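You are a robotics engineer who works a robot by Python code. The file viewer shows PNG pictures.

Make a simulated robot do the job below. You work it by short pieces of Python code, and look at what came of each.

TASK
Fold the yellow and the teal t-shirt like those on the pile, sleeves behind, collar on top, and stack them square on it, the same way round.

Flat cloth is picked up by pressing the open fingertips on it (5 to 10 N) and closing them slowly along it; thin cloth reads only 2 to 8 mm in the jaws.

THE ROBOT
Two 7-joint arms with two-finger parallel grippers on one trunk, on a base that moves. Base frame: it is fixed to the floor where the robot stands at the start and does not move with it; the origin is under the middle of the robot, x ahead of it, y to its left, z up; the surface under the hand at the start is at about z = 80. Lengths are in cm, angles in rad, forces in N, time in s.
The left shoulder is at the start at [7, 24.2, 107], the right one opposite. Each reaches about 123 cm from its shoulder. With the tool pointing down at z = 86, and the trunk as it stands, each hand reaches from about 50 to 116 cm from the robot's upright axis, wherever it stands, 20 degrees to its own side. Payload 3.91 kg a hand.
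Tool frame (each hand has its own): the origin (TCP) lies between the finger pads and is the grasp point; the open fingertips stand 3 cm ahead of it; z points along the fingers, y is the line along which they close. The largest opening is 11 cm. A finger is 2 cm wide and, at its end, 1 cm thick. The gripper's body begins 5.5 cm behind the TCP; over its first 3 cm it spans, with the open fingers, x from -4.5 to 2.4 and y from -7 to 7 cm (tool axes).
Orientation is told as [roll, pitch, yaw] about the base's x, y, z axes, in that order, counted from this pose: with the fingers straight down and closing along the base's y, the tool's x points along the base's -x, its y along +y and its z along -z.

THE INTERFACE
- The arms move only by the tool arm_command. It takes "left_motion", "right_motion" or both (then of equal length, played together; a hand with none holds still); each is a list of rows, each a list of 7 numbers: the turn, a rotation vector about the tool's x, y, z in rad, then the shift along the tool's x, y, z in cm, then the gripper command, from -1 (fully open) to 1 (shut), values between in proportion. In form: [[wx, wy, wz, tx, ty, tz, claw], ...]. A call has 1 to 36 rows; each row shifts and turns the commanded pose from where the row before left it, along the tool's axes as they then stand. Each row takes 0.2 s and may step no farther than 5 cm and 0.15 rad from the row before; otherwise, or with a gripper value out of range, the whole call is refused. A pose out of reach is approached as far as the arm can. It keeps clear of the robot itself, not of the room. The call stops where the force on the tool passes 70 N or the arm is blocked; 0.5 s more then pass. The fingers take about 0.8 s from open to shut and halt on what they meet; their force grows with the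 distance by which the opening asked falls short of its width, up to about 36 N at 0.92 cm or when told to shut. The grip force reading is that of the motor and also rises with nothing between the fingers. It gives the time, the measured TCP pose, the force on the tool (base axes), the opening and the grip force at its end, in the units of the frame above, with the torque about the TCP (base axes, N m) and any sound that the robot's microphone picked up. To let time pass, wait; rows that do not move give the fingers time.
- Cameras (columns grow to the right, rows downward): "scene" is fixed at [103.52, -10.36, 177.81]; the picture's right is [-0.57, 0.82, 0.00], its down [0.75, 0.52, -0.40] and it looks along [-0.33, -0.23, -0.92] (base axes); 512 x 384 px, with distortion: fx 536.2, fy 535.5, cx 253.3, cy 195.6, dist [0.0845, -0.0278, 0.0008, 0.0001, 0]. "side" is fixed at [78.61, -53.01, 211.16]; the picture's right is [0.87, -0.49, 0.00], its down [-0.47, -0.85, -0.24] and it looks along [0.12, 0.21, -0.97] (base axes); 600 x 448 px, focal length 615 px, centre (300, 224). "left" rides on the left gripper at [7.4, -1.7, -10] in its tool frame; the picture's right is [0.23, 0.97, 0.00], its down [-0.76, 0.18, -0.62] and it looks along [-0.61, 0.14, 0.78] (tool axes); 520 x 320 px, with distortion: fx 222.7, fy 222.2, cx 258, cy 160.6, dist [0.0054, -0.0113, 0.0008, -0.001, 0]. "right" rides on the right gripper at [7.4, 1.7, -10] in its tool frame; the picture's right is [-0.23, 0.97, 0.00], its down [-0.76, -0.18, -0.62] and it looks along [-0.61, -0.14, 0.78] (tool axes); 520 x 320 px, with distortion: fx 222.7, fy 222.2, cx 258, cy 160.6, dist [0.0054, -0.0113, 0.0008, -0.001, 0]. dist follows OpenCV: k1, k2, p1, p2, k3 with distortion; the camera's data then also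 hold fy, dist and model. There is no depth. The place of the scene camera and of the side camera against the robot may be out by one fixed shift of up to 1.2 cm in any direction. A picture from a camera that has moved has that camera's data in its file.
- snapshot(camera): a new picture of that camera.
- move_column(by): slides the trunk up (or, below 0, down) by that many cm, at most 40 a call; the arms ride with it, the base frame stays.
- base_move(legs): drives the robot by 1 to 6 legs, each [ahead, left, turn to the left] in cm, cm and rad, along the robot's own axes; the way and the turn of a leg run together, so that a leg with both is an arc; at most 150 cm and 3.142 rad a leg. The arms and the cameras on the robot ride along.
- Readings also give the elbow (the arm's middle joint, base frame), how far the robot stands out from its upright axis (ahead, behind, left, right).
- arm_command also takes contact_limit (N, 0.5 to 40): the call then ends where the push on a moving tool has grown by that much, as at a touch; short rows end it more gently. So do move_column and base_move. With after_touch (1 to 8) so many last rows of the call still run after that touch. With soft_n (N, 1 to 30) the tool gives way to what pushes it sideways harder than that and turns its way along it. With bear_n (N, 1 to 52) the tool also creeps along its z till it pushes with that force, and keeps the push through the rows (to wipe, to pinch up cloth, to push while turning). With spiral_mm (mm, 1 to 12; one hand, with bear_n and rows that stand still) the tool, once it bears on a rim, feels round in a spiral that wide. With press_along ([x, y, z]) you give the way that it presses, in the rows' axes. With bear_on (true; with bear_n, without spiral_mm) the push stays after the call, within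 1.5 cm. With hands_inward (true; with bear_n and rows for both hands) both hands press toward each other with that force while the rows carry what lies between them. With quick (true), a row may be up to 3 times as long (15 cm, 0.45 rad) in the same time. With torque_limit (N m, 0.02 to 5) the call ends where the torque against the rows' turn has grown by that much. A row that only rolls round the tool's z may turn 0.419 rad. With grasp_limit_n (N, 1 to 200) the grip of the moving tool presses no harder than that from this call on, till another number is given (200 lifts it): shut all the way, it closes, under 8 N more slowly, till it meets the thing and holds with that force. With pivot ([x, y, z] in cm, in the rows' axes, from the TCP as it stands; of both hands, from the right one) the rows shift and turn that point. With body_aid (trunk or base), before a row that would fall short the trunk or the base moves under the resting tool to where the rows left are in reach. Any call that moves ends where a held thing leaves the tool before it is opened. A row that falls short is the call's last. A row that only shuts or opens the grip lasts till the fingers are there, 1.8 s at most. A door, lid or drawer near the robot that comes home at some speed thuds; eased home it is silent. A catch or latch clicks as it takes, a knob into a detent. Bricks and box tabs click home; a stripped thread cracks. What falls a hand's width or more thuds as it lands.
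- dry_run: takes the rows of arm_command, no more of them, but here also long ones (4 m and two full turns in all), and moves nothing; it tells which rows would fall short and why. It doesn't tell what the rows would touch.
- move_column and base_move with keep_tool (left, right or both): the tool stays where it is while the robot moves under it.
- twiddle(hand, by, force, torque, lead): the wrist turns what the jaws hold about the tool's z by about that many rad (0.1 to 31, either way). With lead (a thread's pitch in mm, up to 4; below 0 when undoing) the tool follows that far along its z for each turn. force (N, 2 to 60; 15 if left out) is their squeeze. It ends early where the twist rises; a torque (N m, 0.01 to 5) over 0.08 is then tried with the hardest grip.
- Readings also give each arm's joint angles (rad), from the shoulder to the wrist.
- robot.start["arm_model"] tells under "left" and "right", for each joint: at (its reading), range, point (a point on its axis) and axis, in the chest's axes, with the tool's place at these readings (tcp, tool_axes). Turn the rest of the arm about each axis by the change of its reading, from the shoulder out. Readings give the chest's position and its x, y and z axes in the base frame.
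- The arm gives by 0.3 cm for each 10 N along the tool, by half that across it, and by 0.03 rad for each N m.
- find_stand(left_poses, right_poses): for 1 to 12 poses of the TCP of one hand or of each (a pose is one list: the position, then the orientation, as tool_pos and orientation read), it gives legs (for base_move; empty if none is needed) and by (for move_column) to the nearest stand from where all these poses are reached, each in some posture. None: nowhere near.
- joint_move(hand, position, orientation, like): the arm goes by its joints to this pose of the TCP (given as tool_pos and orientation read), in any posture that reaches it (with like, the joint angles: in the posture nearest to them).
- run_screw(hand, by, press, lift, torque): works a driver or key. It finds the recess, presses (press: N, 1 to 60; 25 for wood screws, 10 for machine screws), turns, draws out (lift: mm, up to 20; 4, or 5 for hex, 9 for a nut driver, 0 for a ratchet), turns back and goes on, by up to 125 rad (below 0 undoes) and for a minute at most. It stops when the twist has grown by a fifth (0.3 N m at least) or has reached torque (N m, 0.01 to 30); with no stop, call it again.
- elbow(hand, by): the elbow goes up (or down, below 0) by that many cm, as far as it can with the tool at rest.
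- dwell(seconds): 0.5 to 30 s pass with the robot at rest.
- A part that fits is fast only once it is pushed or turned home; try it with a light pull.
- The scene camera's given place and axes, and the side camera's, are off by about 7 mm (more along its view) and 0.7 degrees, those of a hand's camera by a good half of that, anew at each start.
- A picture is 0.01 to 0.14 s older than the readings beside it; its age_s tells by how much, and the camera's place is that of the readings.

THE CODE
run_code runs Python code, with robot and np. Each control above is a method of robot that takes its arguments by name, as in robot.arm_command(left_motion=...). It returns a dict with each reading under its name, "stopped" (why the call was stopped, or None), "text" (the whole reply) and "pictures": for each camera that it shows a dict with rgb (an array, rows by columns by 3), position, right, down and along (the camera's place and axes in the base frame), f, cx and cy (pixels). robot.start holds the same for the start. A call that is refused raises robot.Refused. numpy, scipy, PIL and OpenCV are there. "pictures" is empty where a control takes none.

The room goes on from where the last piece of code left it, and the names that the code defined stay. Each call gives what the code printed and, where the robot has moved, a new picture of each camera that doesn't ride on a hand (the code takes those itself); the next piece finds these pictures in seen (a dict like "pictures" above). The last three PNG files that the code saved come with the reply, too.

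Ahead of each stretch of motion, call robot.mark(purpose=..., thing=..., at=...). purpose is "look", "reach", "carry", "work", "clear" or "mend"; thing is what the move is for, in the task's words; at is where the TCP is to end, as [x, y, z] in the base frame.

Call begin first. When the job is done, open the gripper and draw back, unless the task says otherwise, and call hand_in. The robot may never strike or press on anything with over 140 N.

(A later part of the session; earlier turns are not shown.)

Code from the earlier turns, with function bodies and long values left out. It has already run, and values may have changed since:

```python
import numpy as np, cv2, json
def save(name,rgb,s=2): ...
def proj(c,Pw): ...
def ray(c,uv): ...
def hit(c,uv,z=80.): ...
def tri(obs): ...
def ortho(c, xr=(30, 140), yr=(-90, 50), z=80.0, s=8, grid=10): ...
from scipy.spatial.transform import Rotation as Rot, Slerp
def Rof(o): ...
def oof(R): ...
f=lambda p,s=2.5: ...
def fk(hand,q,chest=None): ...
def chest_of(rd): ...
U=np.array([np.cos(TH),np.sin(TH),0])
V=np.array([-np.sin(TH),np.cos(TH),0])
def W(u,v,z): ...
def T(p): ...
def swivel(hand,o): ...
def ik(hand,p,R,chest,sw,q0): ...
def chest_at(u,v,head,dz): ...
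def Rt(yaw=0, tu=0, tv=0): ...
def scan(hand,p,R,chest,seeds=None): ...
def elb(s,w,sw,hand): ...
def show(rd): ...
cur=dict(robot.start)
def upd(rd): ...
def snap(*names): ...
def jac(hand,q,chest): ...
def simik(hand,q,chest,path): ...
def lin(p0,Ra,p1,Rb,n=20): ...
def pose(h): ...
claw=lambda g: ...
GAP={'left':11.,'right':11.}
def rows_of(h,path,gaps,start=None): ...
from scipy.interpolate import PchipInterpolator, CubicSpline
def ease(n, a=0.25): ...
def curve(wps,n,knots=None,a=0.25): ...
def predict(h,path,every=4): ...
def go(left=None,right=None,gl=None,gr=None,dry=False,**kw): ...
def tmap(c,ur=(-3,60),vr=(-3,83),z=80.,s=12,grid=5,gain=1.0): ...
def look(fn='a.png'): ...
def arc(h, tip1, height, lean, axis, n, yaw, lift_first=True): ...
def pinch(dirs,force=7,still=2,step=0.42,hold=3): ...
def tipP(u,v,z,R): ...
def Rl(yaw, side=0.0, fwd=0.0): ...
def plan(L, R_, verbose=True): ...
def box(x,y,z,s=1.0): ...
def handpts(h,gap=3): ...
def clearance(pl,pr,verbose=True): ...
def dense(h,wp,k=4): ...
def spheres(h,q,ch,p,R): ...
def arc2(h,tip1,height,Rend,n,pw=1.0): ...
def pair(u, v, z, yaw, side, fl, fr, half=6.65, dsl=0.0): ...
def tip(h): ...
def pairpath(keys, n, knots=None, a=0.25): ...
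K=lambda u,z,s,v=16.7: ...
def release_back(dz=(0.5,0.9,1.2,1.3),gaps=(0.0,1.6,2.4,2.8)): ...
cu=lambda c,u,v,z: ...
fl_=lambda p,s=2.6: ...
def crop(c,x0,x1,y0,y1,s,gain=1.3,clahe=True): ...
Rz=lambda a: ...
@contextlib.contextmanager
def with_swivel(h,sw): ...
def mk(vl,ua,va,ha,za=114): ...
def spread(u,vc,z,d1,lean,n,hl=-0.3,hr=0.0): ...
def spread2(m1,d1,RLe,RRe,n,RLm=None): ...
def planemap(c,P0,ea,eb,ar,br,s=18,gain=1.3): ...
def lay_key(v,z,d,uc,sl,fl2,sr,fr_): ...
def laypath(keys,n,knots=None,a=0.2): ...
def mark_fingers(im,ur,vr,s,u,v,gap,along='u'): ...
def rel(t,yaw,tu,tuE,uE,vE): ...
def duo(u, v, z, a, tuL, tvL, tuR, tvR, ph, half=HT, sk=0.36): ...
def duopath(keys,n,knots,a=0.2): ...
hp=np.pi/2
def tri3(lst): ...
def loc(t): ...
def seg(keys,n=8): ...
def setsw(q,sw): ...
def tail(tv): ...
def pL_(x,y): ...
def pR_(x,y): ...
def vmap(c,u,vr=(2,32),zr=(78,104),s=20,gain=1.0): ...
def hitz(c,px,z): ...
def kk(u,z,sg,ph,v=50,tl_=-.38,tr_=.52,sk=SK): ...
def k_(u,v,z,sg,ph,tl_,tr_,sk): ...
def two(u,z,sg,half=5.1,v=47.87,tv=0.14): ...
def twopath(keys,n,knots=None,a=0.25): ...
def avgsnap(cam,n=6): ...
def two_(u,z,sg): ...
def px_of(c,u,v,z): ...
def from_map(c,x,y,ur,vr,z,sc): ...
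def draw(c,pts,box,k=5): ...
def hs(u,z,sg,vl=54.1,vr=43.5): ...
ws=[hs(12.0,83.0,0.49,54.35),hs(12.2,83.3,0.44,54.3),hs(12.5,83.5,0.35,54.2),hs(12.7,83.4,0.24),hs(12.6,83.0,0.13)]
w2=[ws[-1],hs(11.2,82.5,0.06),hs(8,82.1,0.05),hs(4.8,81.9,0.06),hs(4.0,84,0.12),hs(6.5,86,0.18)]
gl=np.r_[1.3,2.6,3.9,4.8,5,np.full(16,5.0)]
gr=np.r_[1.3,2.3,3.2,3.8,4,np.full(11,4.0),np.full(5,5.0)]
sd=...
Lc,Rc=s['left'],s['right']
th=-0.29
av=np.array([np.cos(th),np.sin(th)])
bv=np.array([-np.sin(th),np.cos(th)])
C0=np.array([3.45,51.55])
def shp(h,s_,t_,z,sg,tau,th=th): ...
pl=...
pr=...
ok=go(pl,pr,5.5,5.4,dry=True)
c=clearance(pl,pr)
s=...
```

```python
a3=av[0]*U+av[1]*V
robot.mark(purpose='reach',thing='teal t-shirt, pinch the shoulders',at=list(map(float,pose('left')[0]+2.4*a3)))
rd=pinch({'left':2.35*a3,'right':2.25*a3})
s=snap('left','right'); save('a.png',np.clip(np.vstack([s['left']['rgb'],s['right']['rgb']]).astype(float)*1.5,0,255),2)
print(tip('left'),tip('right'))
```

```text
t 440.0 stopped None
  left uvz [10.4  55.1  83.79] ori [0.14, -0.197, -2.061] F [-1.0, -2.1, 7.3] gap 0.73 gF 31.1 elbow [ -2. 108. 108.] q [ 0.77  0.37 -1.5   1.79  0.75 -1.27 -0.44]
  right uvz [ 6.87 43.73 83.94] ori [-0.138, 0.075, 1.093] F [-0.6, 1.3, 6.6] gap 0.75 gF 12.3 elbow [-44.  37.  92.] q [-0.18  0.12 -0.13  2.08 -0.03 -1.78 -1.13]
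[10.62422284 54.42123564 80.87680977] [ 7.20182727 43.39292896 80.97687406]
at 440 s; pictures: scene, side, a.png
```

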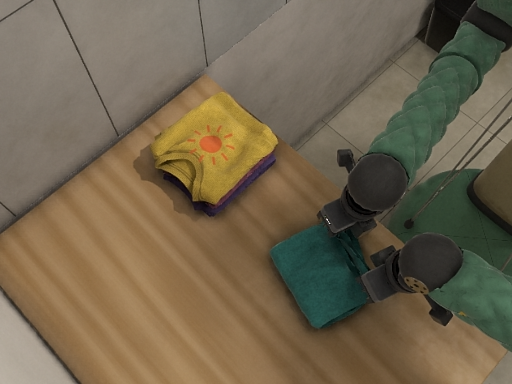

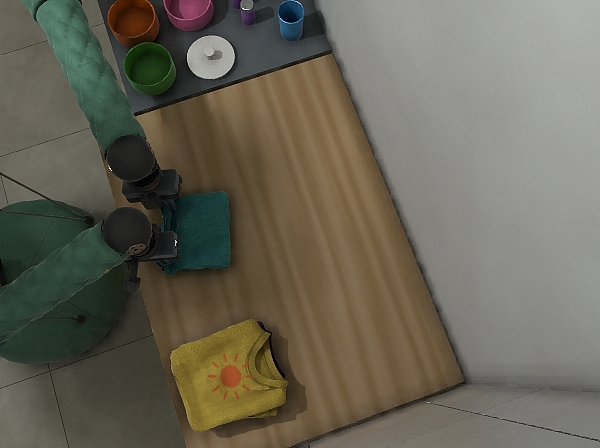

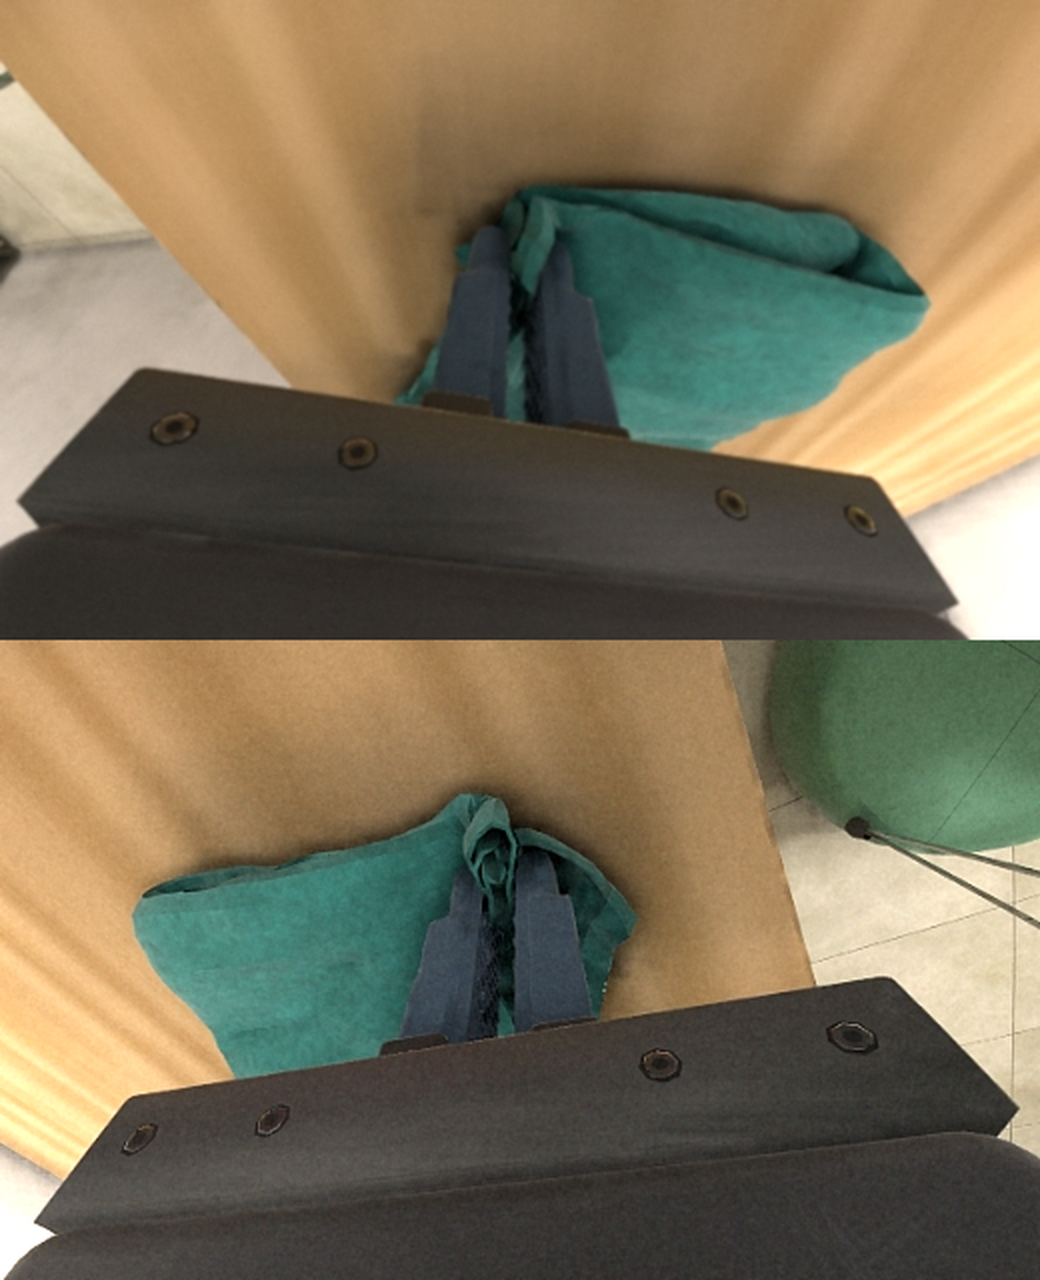

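```python
print(tip('left'),tip('right'),GAP)
HC=5.78
def col(u,v,z,th_,sg,tl_=-0.19,tr_=-0.08,half=HC,dz=0.):
    a=np.array([np.cos(th_),np.sin(th_)]); b=np.array([-np.sin(th_),np.cos(th_)]); q=np.array([u,v])
    return tipP(*(q+half*b),z+dz,Rt(-hp+th_,*(sg*a+tl_*b))),tipP(*(q-half*b),z-dz,Rt(hp+th_,*(sg*a+tr_*b)))
def colpath(keys,n,knots,a=0.25):
    Kk=np.array(keys,float); kn=np.array(knots,float)/knots[-1]
    f_=PchipInterpolator(kn,Kk); ss=np.clip(ease(n,a),0,1); raw=[col(*f_(x)) for x in ss]; k0=col(*Kk[0]); out=[]
    for i,h in enumerate(('left','right')):
        p,R=pose(h); dp=p-k0[i][0]; dr=Rot.from_matrix(R@k0[i][1].T).as_rotvec(); o=[]
        for x,w in zip(ss,raw):
            k=max(0,1-x/kn[1]); o.append((w[i][0]+k*dp,Rot.from_rotvec(k*dr).as_matrix()@w[i][1]))
        out.append(o)
    return out
c0=(8.91,48.91,80.92,-0.3,0.13); c1=(10.6,48.4,87.5,-0.3,0.27)
pl,pr=colpath([c0,c1],8,[0,1],a=0.35)
ok=go(pl,pr,0,0,dry=True); c=clearance(pl,pr)
if ok and c[:,0].min()>2.8:
    robot.mark(purpose='carry',thing='folded teal t-shirt',at=list(map(float,pl[-1][0])))
    rd=go(pl,pr,0,0)
    s=snap('left','right'); save('a.png',np.clip(np.vstack([s['left']['rgb'],s['right']['rgb']]).astype(float)*1.5,0,255),2)
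```

```text
[10.62422284 54.42123564 80.87680977] [ 7.20182727 43.39292896 80.97687406] {'left': 0.0, 'right': 0.0}
left rows 8 max step 1.11 0.022
left elbow end [ -0. 109. 110.] min v 108.1 min z 108.4 q end [ 0.81  0.38 -1.48  1.9   0.67 -1.31 -0.38] margin [1.93 0.77 1.06 0.62 2.1  0.69 2.56] err 0.0
right rows 8 max step 1.1 0.022
right elbow end [-43.  36.  91.] min v 36.5 min z 91.4 q end [-0.16  0.14 -0.14  2.18 -0.08 -1.8  -1.12] margin [0.97 0.53 2.43 0.33 2.78 0.2  1.87] err 0.0
every row is in reach
clear: arms 3.4 (row 7), right wall 31.7 (row 7), back wall 39.6, above table 5.3
t 444.2 stopped None
  left uvz [11.7  54.68 89.98] ori [0.265, -0.178, -2.075] F [-1.0, -1.0, -1.3] gap 0.68 gF 29.7 elbow [ -0. 109. 110.] q [ 0.81  0.38 -1.48  1.9   0.66 -1.33 -0.38]
  right uvz [ 8.21 43.3  90.13] ori [-0.269, 0.075, 1.084] F [-0.3, 0.6, -0.1] gap 0.68 gF 11.0 elbow [-43.  37.  92.] q [-0.17  0.14 -0.14  2.18 -0.08 -1.79 -1.12]
at 444 s; pictures: scene, side, a.png
```

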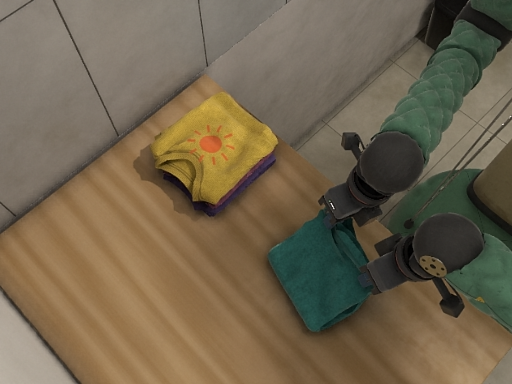

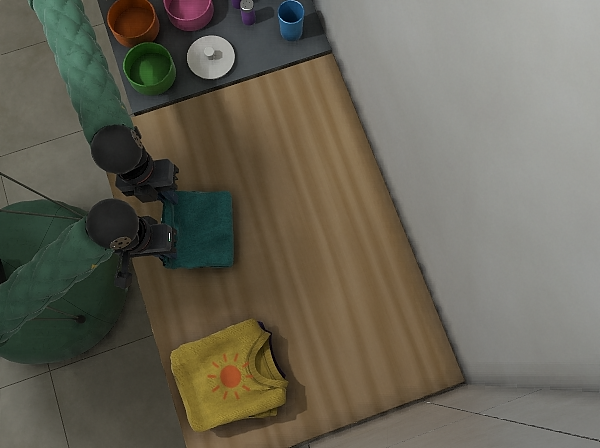

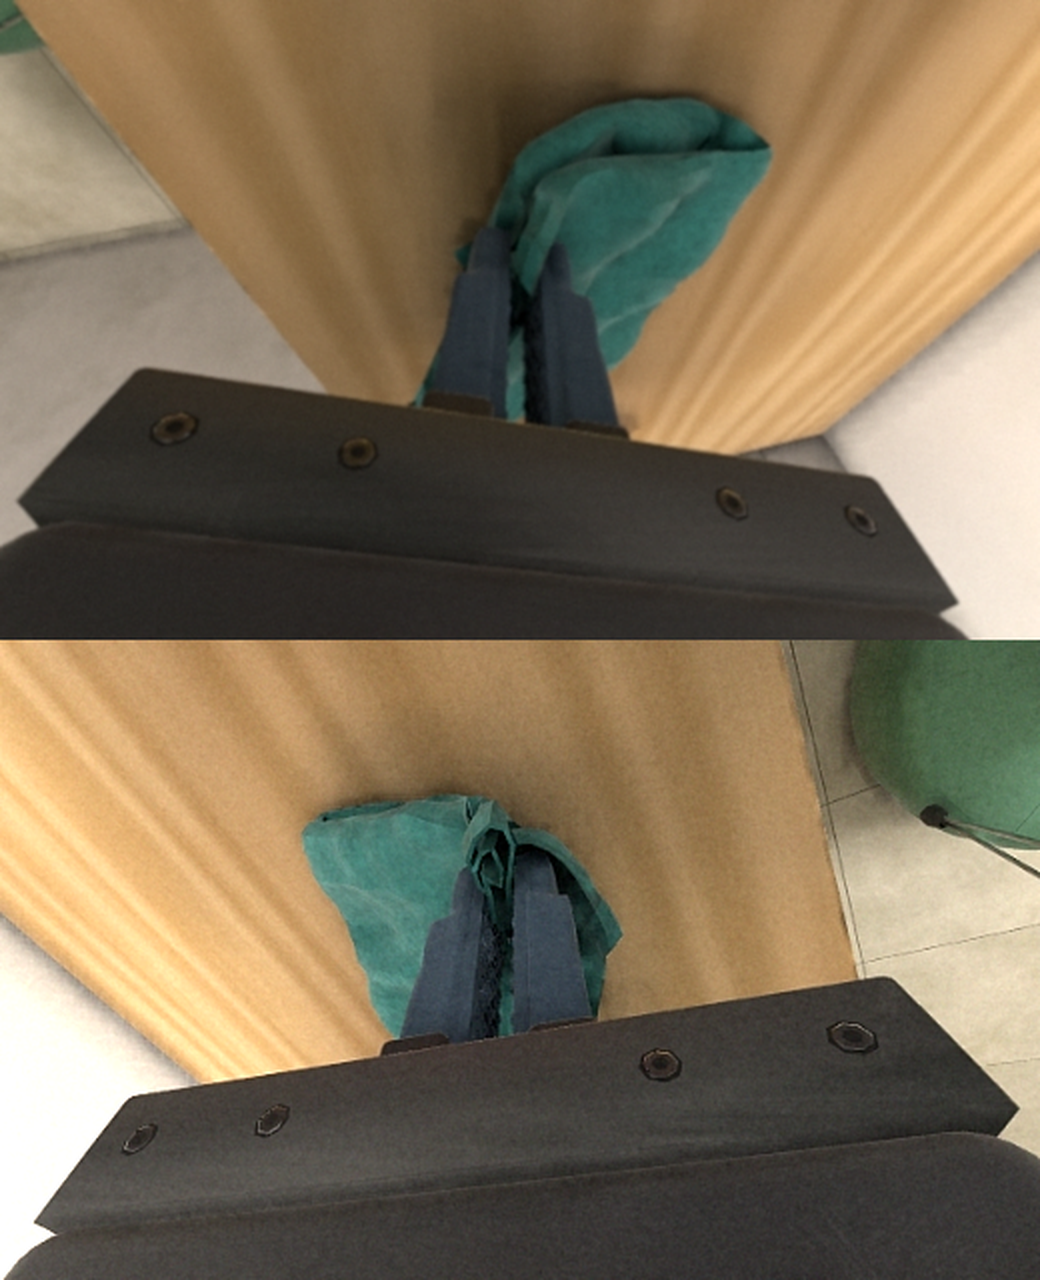

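```python
def C(u,v,z,th_,sg,tl_=-0.19,tr_=-0.1): return (u,v,z,th_,sg,tl_,tr_)
c1=C(10.6,48.4,87.5,-0.3,0.27,-0.19,-0.08)
c2=C(-1.5,16.5,102,0,0.5,-0.2,-0.11)
keys=[c1,C(14,46.5,96,-0.27,0.43),C(11,40,102.5,-0.16,0.52),C(3,27,103.5,-0.03,0.52),c2]
pl,pr=colpath(keys,30,[0,9.5,19,34,45.5],a=0.22)
ok=go(pl,pr,0,0,dry=True); c=clearance(pl,pr); print(c[:,1].round(1))
ks=[keys[1],keys[2],keys[3],c2,C(1,16.4,99.3,0,.45),C(7,16.3,98.3,0,.38),C(12.5,16.3,95,0,.3),C(15.8,16.3,89.5,0,.2),C(21,16.3,89.5,0,.15),C(21,20,98,0,.3)]
plan([col(*k)[0] for k in ks],[col(*k)[1] for k in ks])
```

```text
left rows 30 max step 2.14 0.033
left elbow end [ -2.  74. 109.] min v 73.8 min z 109.1 q end [ 0.79 -0.28 -1.55  1.7   0.29 -1.78  0.14] margin [1.94 0.12 1.02 0.48 2.19 0.21 2.62] err 0.0
right rows 30 max step 2.08 0.032
right elbow end [-58.  19. 101.] min v 18.6 min z 91.3 q end [-0.5   0.44  0.63  2.38  0.64 -1.55 -1.66] margin [0.66 0.54 1.94 0.04 2.22 0.18 1.34] err 0.0
every row is in reach
clear: arms 3.1 (row 29), right wall 2.6 (row 29), back wall 37.8, above table 5.1
[31.6 31.6 31.4 31.2 30.8 30.3 29.8 29.1 28.2 27.  25.7 24.4 23.2 22.1
 21.1 20.  19.1 18.1 17.1 15.4 13.7 12.  10.3  8.7  7.1  5.6  4.4  3.4
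  2.8  2.6]
  left 1 [ 0.87  0.36 -1.44  1.98  0.58 -1.38 -0.31] [  2. 108. 112.] 0.0
  left 2 [ 0.88  0.22 -1.44  2.03  0.44 -1.58 -0.11] [  4. 100. 112.] 0.0
  left 3 [ 0.83 -0.08 -1.5   1.91  0.33 -1.79  0.08] [  2.  84. 109.] 0.0
  left 4 [ 0.79 -0.28 -1.55  1.7   0.28 -1.78  0.14] [ -2.  74. 109.] 0.0
  left 5 [ 0.78 -0.26 -1.53  1.64  0.32 -1.71  0.1 ] [ -2.  75. 109.] 0.0
  left 6 [ 0.8  -0.25 -1.45  1.55  0.41 -1.63  0.02] [ -1.  75. 110.] 0.0
  left 7 [ 0.81 -0.24 -1.4   1.41  0.49 -1.54 -0.08] [ -0.  75. 110.] 0.0
  left 8 [ 0.79 -0.26 -1.37  1.25  0.57 -1.44 -0.18] [ -1.  75. 110.] 0.0
  left 9 [ 0.83 -0.29 -1.31  1.11  0.65 -1.4  -0.29] [  0.  73. 112.] 0.0
  left 10 [ 0.88 -0.19 -1.32  1.38  0.56 -1.51 -0.18] [  3.  78. 113.] 0.0
  right 1 [-0.08  0.18 -0.14  2.28 -0.11 -1.83 -1.16] [-38.  34.  92.] 0.0
  right 2 [-0.13  0.29  0.    2.42  0.06 -1.81 -1.27] [-40.  28.  93.] 0.0
  right 3 [-0.36  0.41  0.39  2.47  0.44 -1.66 -1.48] [-52.  21.  98.] 0.0
  right 4 [-0.5   0.44  0.63  2.38  0.64 -1.55 -1.66] [-58.  18. 101.] 0.0
  right 5 [-0.45  0.46  0.56  2.31  0.61 -1.56 -1.64] [-55.  17. 101.] 0.0
  right 6 [-0.3   0.53  0.44  2.2   0.57 -1.64 -1.59] [-48.  15. 100.] 0.0
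  right 7 [-0.17  0.56  0.31  2.05  0.53 -1.67 -1.57] [-42.  14. 100.] 0.0
  right 8 [-0.08  0.56  0.2   1.9   0.49 -1.68 -1.58] [-38.  14.  99.] 0.0
  right 9 [ 0.05  0.57  0.12  1.78  0.48 -1.72 -1.58] [-31.  14. 100.] 0.0
  right 10 [ 0.04  0.56  0.17  1.97  0.48 -1.75 -1.52] [-32.  14. 100.] 0.0
every row is in reach
at 447 s; pictures: scene, side
```

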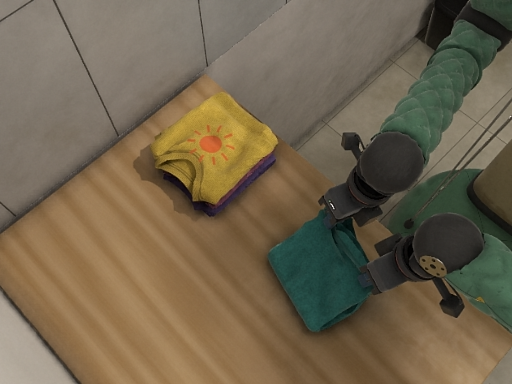

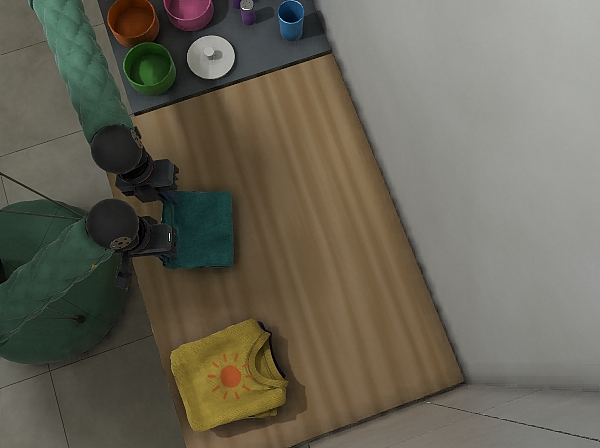

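```python
c2=C(0.5,16.5,102.8,0,0.5,-0.21,-0.11)
keys=[c1,C(14.5,46.5,96,-0.27,0.45),C(14.5,39,103,-0.16,0.55),C(9,24,103.6,-0.03,0.55,-0.21,-0.11),c2]
pl,pr=colpath(keys,32,[0,9.5,19.5,35.5,47],a=0.22)
ok=go(pl,pr,0,0,dry=True); c=clearance(pl,pr)
if ok and c[:,0].min()>2.8 and c[:,1].min()>2.3:
    robot.mark(purpose='carry',thing='folded teal t-shirt to the pile',at=list(map(float,pl[-1][0])))
    rd=go(pl,pr,0,0)
    s=snap('left','right'); save('a.png',np.clip(np.vstack([s['left']['rgb'],s['right']['rgb']]).astype(float)*1.3,0,255),2)
    sd=avgsnap('side',3); sc_=avgsnap('scene',3)
    A=cv2.resize(np.asarray(sd['rgb'])[290:448,120:300],None,fx=3.5,fy=3.5,interpolation=cv2.INTER_CUBIC)
    B=cv2.resize(np.asarray(sc_['rgb'])[30:188,150:330],None,fx=3.5,fy=3.5,interpolation=cv2.INTER_CUBIC)
    save('b.png',np.clip(np.hstack([A*1.5,B*1.2]),0,255),1)
    print(tip('left'),tip('right'))
```

```text
left rows 32 max step 2.04 0.033
left elbow end [ -1.  74. 110.] min v 74.2 min z 109.8 q end [ 0.8  -0.27 -1.52  1.7   0.3  -1.76  0.12] margin [1.96 0.13 1.04 0.51 2.19 0.25 2.62] err 0.0
right rows 32 max step 2.07 0.032
right elbow end [-55.  18. 100.] min v 18.0 min z 91.3 q end [-0.44  0.45  0.61  2.36  0.63 -1.59 -1.65] margin [0.72 0.54 1.96 0.15 2.24 0.2  1.35] err 0.0
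every row is in reach
clear: arms 3.1 (row 13), right wall 2.6 (row 31), back wall 37.6, above table 5.1
t 457.2 stopped None
  left uvz [ -0.9   22.78 105.33] ori [0.511, -0.201, -1.805] F [-1.6, -1.4, -2.0] gap 0.68 gF 29.5 elbow [ -1.  75. 109.] q [ 0.8  -0.26 -1.52  1.71  0.28 -1.76  0.12]
  right uvz [ -0.94  11.11 105.53] ori [-0.499, 0.103, 1.358] F [-0.3, 0.5, -0.2] gap 0.66 gF 10.9 elbow [-55.  18. 100.] q [-0.44  0.45  0.6   2.37  0.62 -1.58 -1.64]
[  0.53445433  22.17530199 102.76591461] [  0.48163616  10.79266507 102.90977604]
at 458 s; pictures: scene, side, a.png, b.png
```

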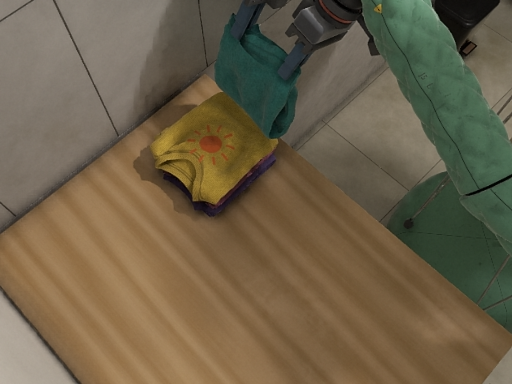

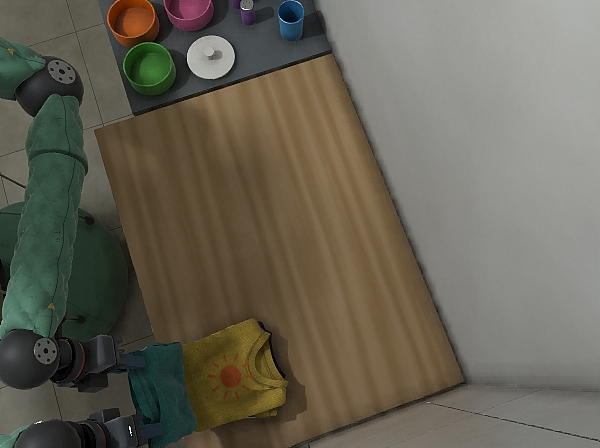

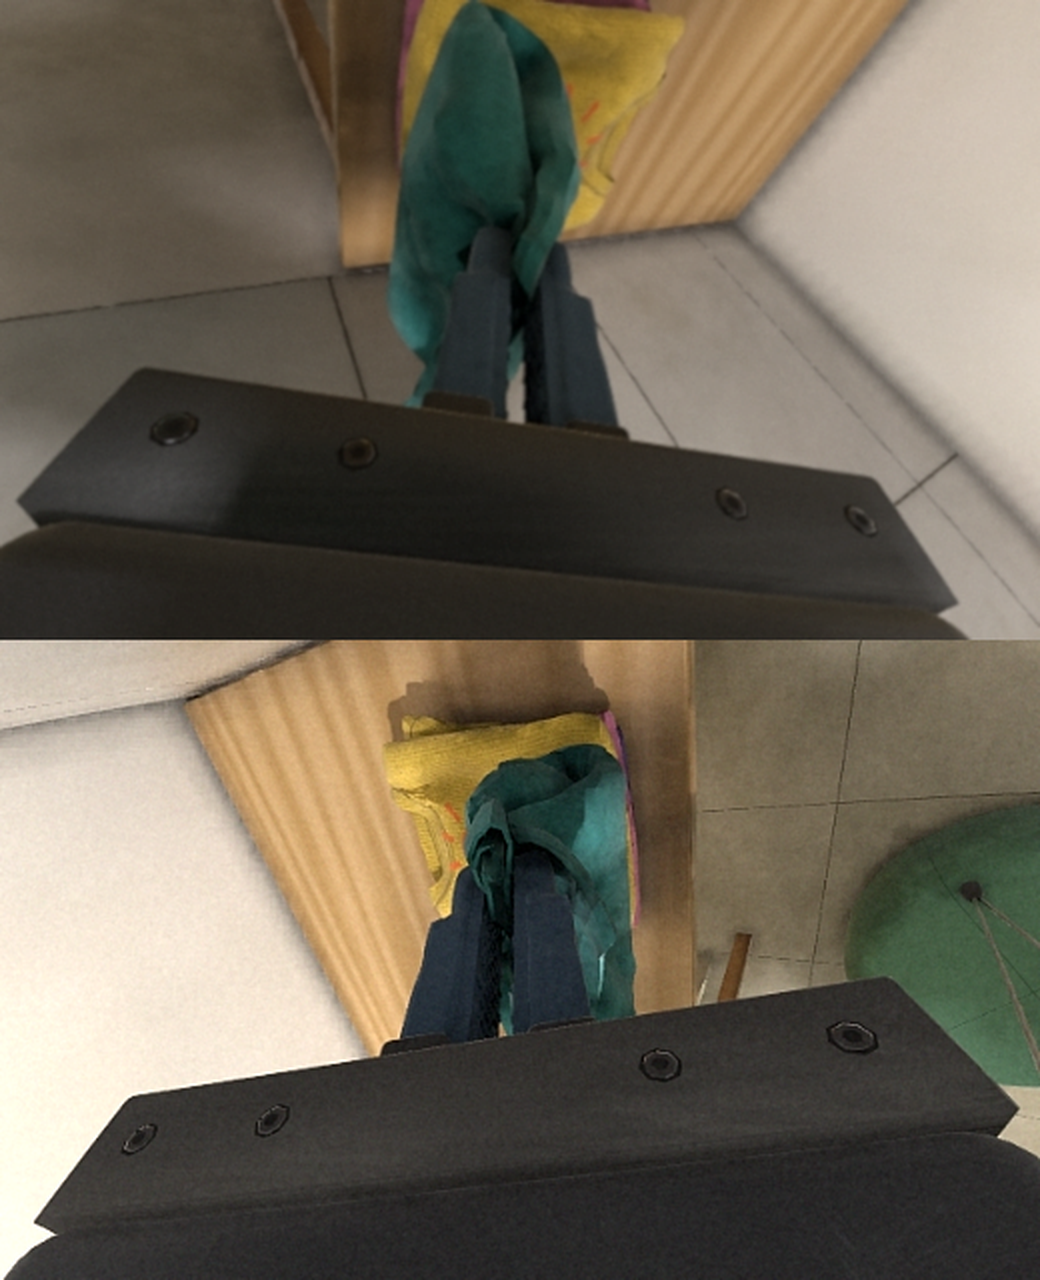

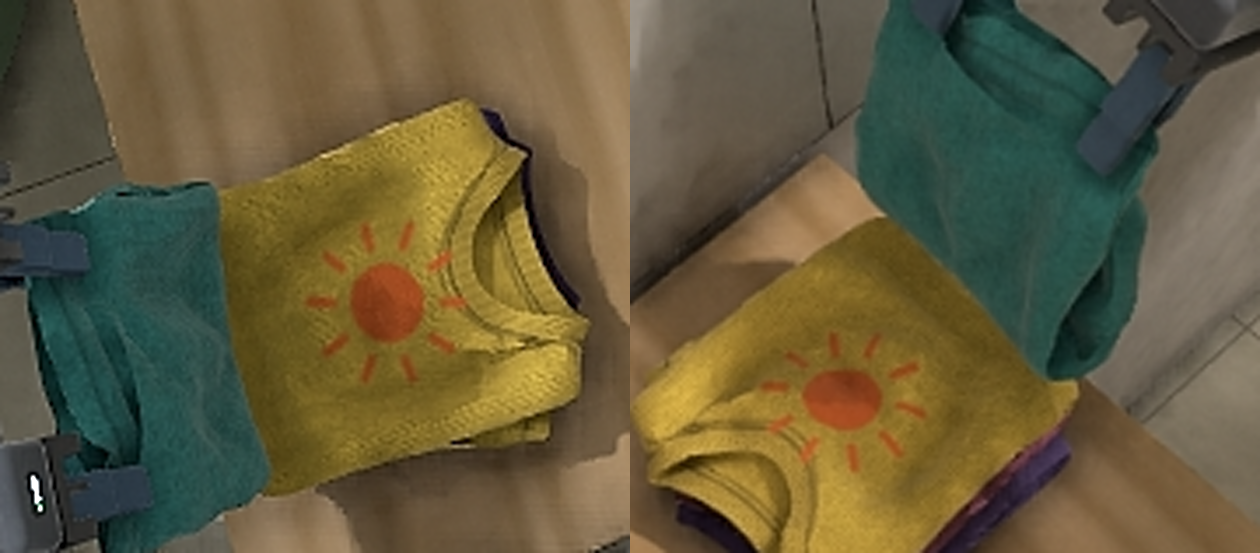

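```python
Lc,Rc=s['left'],s['right']
print('L apex',tri3([(sd,(179,342.3)),(sc_,(271.4,138))]),tri3([(sd,(178,342.3)),(Lc,(238,0))]))
print('R apex',tri3([(sd,(196,429)),(sc_,(216.3,82.9))]),tri3([(sd,(195,430)),(Rc,(287,53))]))
print('yellow R fold corner',tri3([(sd,(197,432)),(Rc,(300,37))]),tri3([(sd,(197,432)),(sc_,(222,92))]))
save('c.png',np.hstack([tmap(sd,ur=(-8,26),vr=(2,30),z=88,s=20,grid=2,gain=1.7),vmap(sc_,3.5,vr=(2,30),zr=(76,110),s=20,gain=1.4)]),1)
```

```text
L apex (array([ 5.51079933, 25.00756478, 90.01006098]), [0.29, 0.29]) (array([ 5.02632165, 24.91193285, 87.69843426]), [0.32, 0.32])
R apex (array([ 4.04791005,  8.56107172, 89.52157893]), [0.22, 0.22]) (array([ 3.93367274,  8.4440979 , 89.18131664]), [0.1, 0.1])
yellow R fold corner (array([ 3.60114599,  7.65650101, 85.58988886]), [0.12, 0.12]) (array([ 2.82262207,  7.99621968, 84.36151826]), [0.59, 0.59])
at 458 s; pictures: c.png
```

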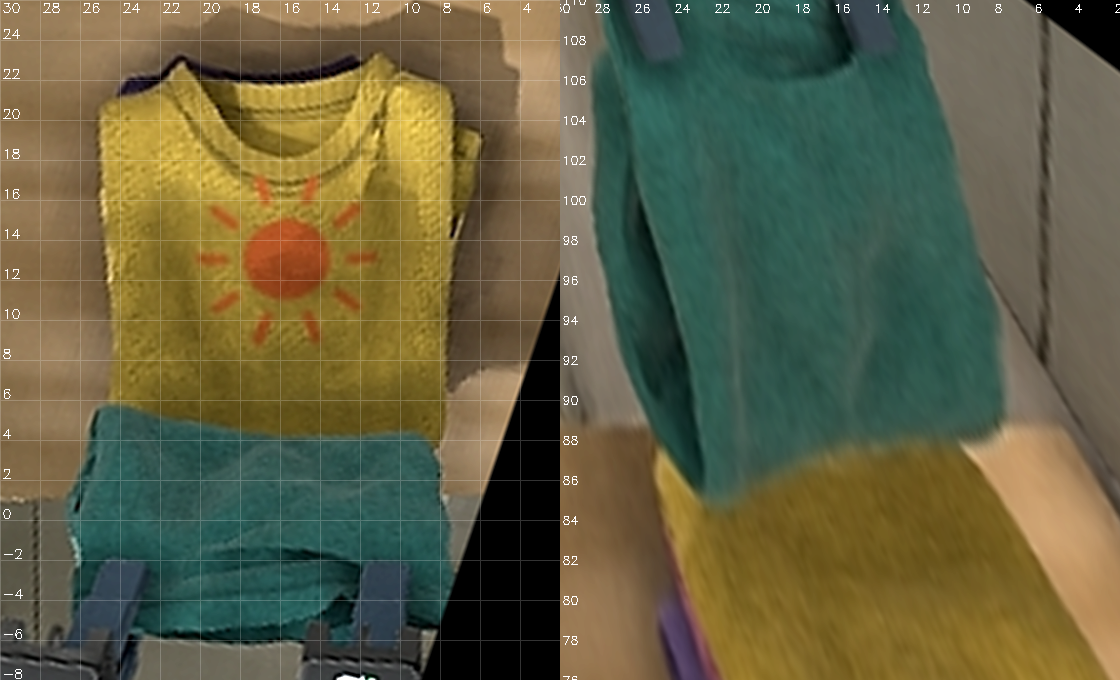

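```python
def D(u,z,sg,v=16.3): return (u,v,z,0,sg,-0.21,-0.115)
c3=D(15.0,91.6,0.2)
keys=[c2,D(-1.9,101.0,0.47,16.4),D(-1.8,99.2,0.45),D(2.5,99.1,0.42),D(7.5,98.3,0.36),D(12,95.6,0.28),c3]
pl,pr=colpath(keys,26,[0,3.2,5.6,10,15,20.2,25.2],a=0.18)
ok=go(pl,pr,0,0,dry=True); c=clearance(pl,pr)
if ok and c[:,0].min()>2.8 and c[:,1].min()>2.2:
    robot.mark(purpose='carry',thing='folded teal t-shirt onto the pile',at=list(map(float,pl[-1][0])))
    rd=go(pl,pr,0,0)
    s=snap('left','right'); save('a.png',np.clip(np.vstack([s['left']['rgb'],s['right']['rgb']]).astype(float)*1.3,0,255),2)
    sd=avgsnap('side',3); sc_=avgsnap('scene',3)
    save('c.png',np.hstack([tmap(sd,ur=(-2,28),vr=(2,30),z=87.5,s=21,grid=2,gain=1.7),tmap(sc_,ur=(-2,28),vr=(2,30),z=87.5,s=21,grid=2,gain=1.3)]),1)
    print(tip('left'),tip('right'))
```

```text
left rows 26 max step 1.42 0.018
left elbow end [ -1.  75. 109.] min v 73.9 min z 107.6 q end [ 0.79 -0.24 -1.35  1.32  0.57 -1.46 -0.17] margin [1.9  0.14 1.02 0.8  2.29 0.24 2.83] err 0.0
right rows 26 max step 1.43 0.018
right elbow end [-38.  14.  99.] min v 13.4 min z 99.0 q end [-0.09  0.56  0.22  1.95  0.48 -1.73 -1.57] margin [0.66 0.82 1.95 0.13 2.25 0.28 1.34] err 0.0
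every row is in reach
clear: arms 3.0 (row 0), right wall 2.5 (row 6), back wall 37.3, above table 12.9
t 463.9 stopped None
  left uvz [14.39 22.76 94.55] ori [0.204, -0.209, -1.766] F [-1.1, -1.3, -1.0] gap 0.66 gF 29.5 elbow [ -1.  76. 109.] q [ 0.79 -0.24 -1.35  1.33  0.56 -1.47 -0.16]
  right uvz [14.39 10.87 94.46] ori [-0.206, 0.12, 1.382] F [-0.4, 1.0, 0.0] gap 0.66 gF 10.5 elbow [-38.  14.  99.] q [-0.1   0.56  0.22  1.96  0.47 -1.71 -1.57]
[14.98553126 22.14478336 91.67613745] [14.99668568 10.51425945 91.54454717]
at 465 s; pictures: scene, side, a.png, c.png
```

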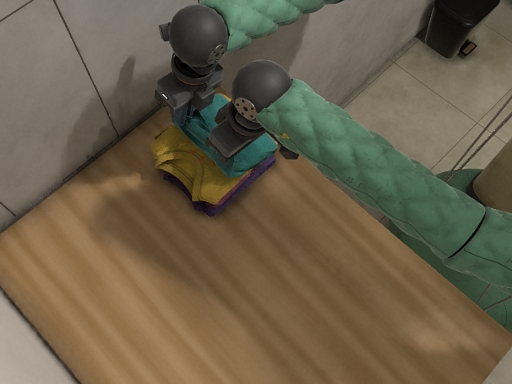

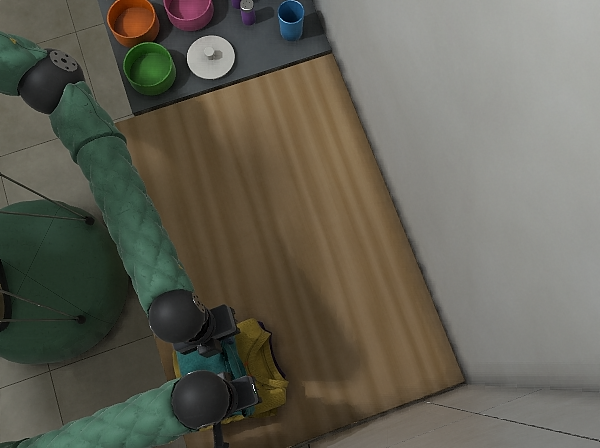

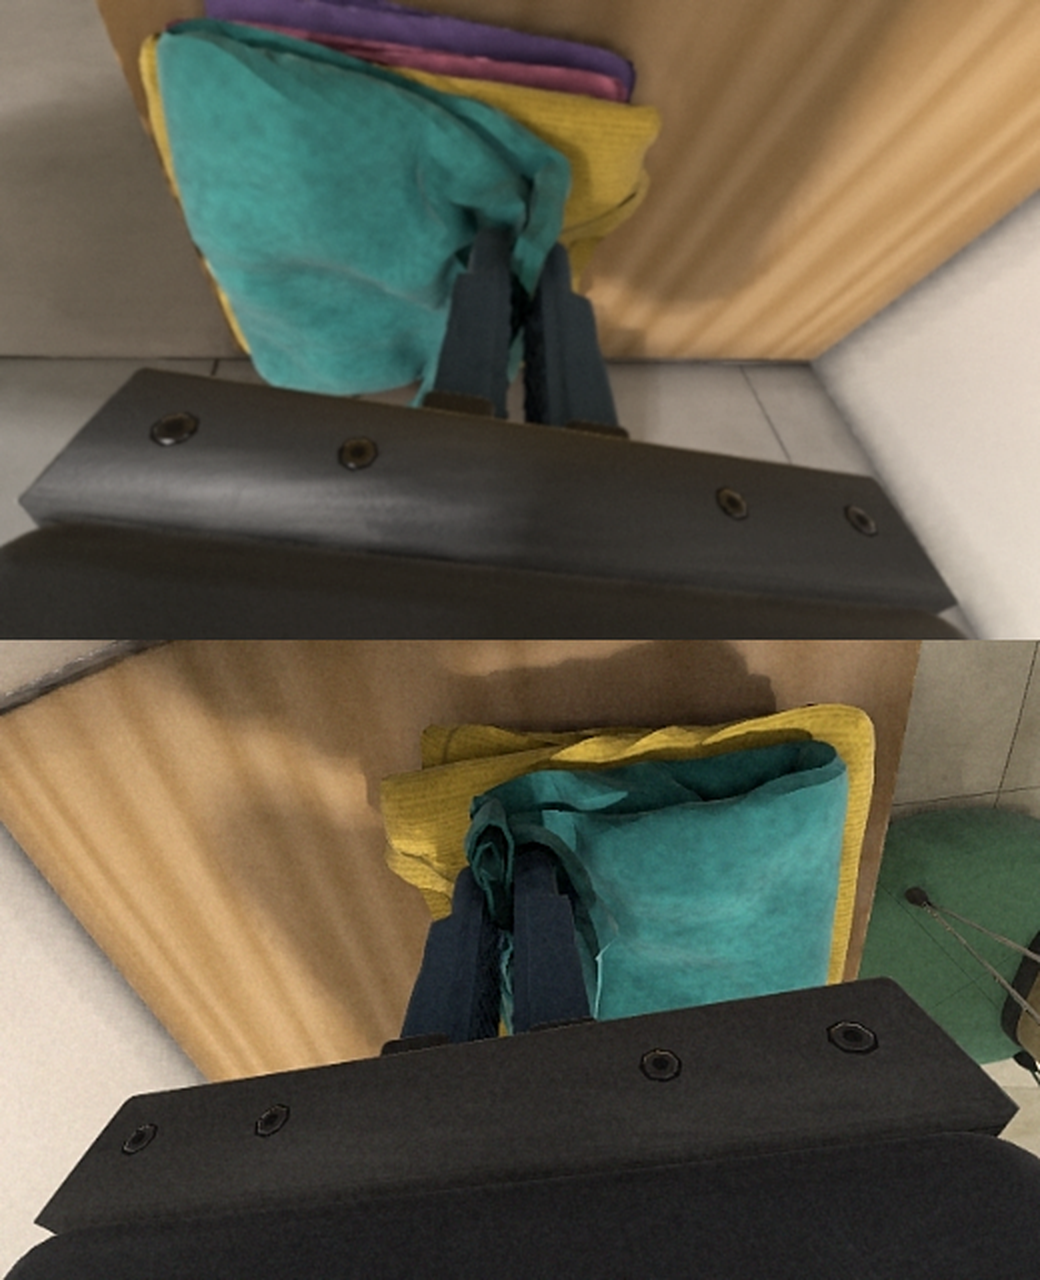

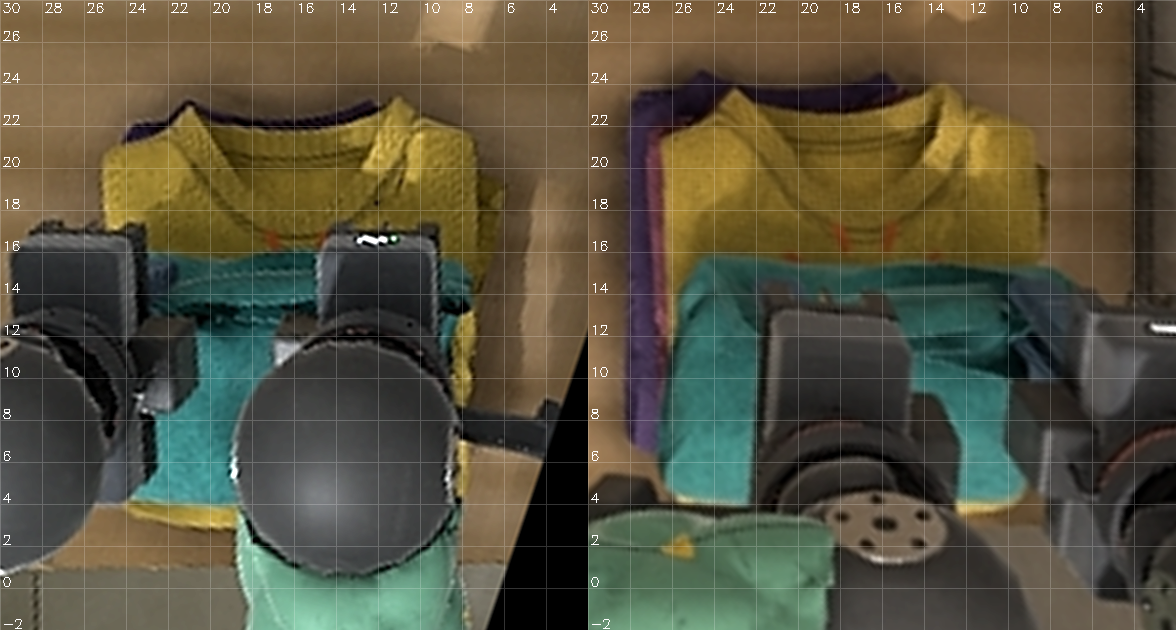

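```python
print(tip('left'), tip('right'), GAP, c3)
```

```text
[14.98553126 22.14478336 91.67613745] [14.99668568 10.51425945 91.54454717] {'left': 0.0, 'right': 0.0} (15.0, 16.3, 91.6, 0, 0.2, -0.21, -0.115)
at 465 s; pictures: none, as the robot has not moved
```

```python
s=look('a.png')
sd=avgsnap('side',4); sc=avgsnap('scene',4)
save('b.png',tmap(sd,(-8,35),(-3,40),z=88,s=20,gain=1.2),1)
save('c.png',sc['rgb'],2)
print(cur['left_force'] if 'left_force' in cur else [k for k in cur.keys()])
```

```text
['stopped', 'text', 't', 'left_tool_pos', 'left_orientation', 'left_wrist_force', 'left_wrist_torque', 'left_finger_gap', 'left_finger_force', 'left_joint angles', 'left_elbow', 'right_tool_pos', 'right_orientation', 'right_wrist_force', 'right_wrist_torque', 'right_finger_gap', 'right_finger_force', 'right_joint angles', 'right_elbow', 'trunk travel left (down, up)', 'robot x, y, heading', 'stands out', 'chest position', 'chest axes', 'pictures', 'arm_model', 'right hand out of reach, approached as far as the arm can', "right joints allow a turn about the tool's z of", "left joints allow a turn about the tool's z of", 'stopped in row 11 (right hand)', 'left_mean force', 'right_mean force', 'stopped in row 14 (right hand)']
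at 465 s; pictures: a.png, b.png, c.png
```

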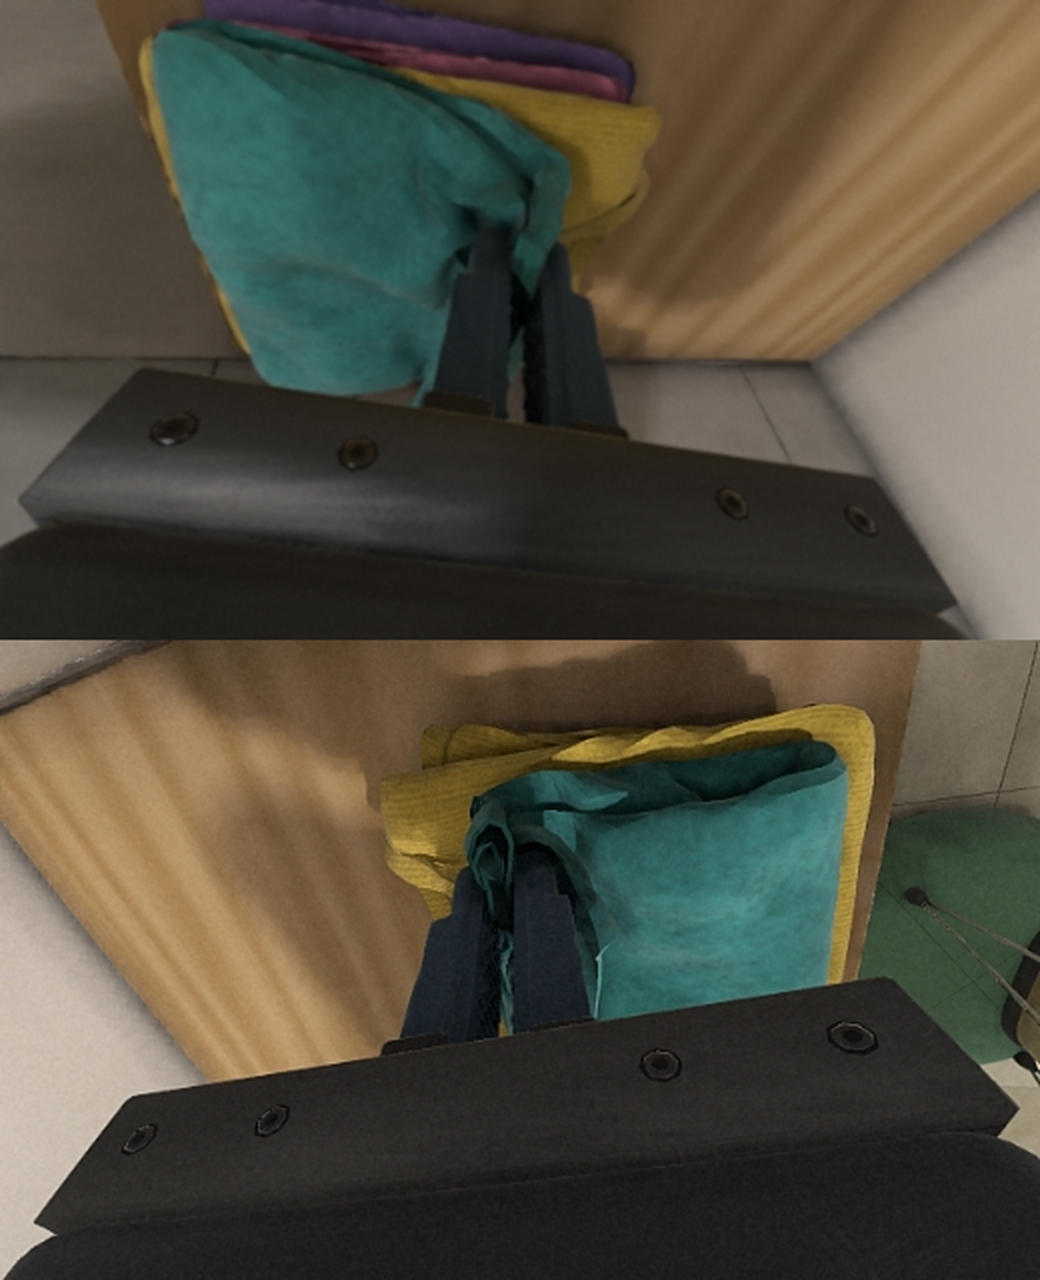

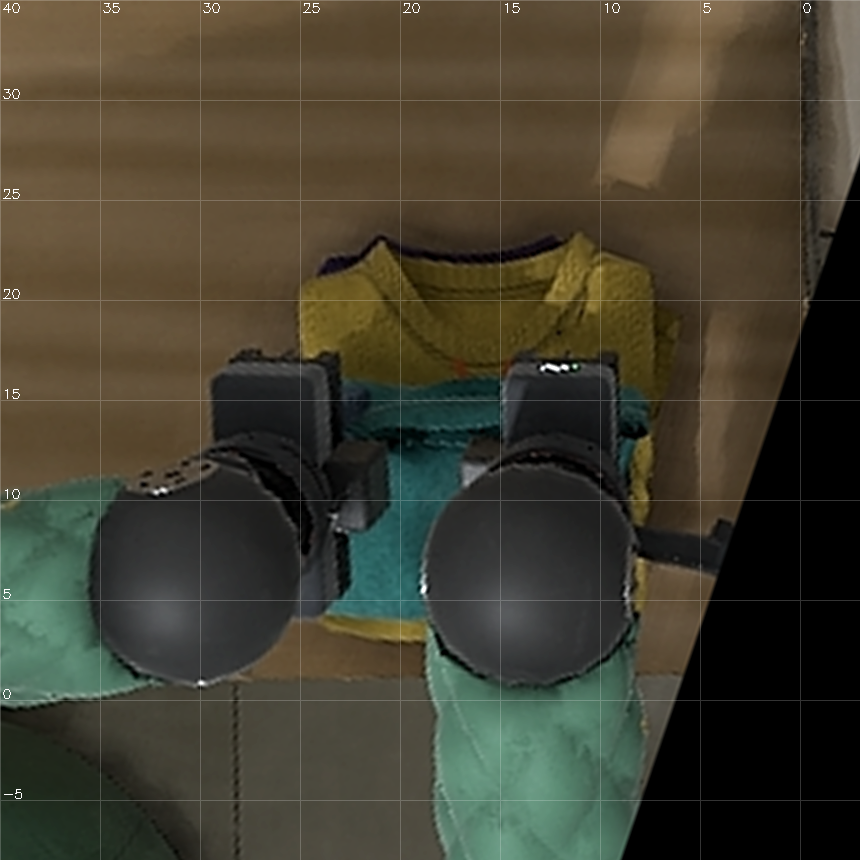

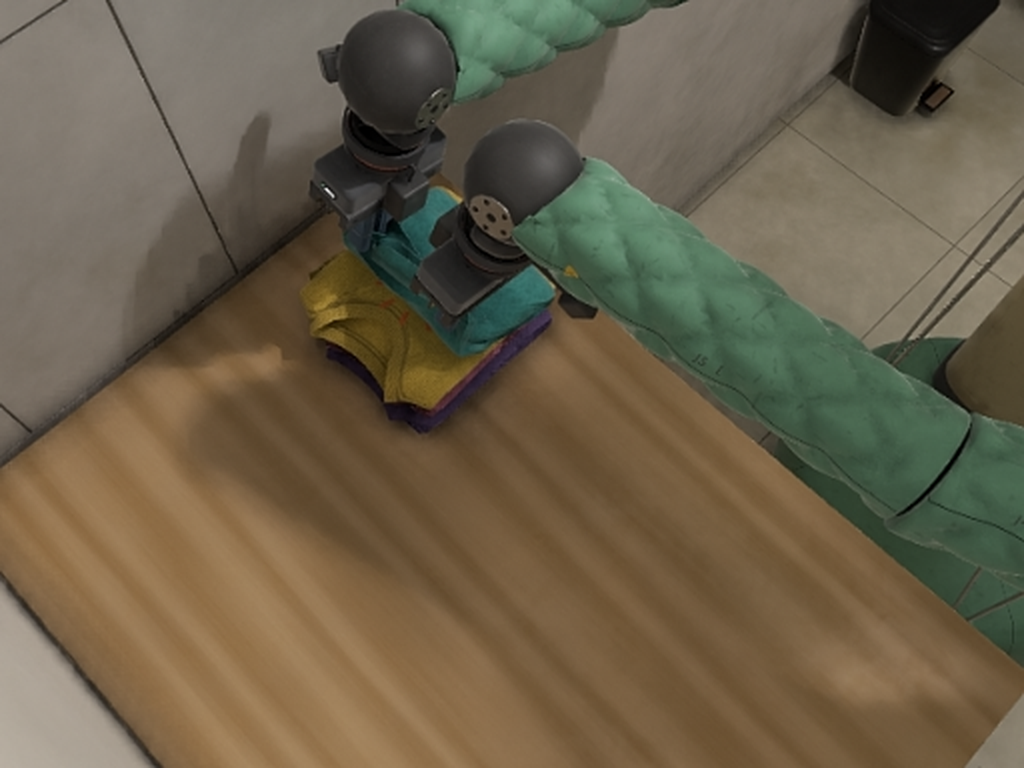

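```python
L_=avgsnap('left',4); R_=avgsnap('right',4)
save('a.png',np.clip(L_['rgb'][0:230,150:350]*1.7,0,255),5)
save('b.png',np.clip(R_['rgb'][20:230,170:370]*1.7,0,255),5)
save('c.png',np.clip(sc['rgb'][80:230,140:300]*1.5,0,255),6)
print(cur['left_wrist_force'],cur['right_wrist_force'])
```

```text
[-1.1, -1.3, -1.0] [-0.4, 1.0, 0.0]
at 465 s; pictures: a.png, b.png, c.png
```

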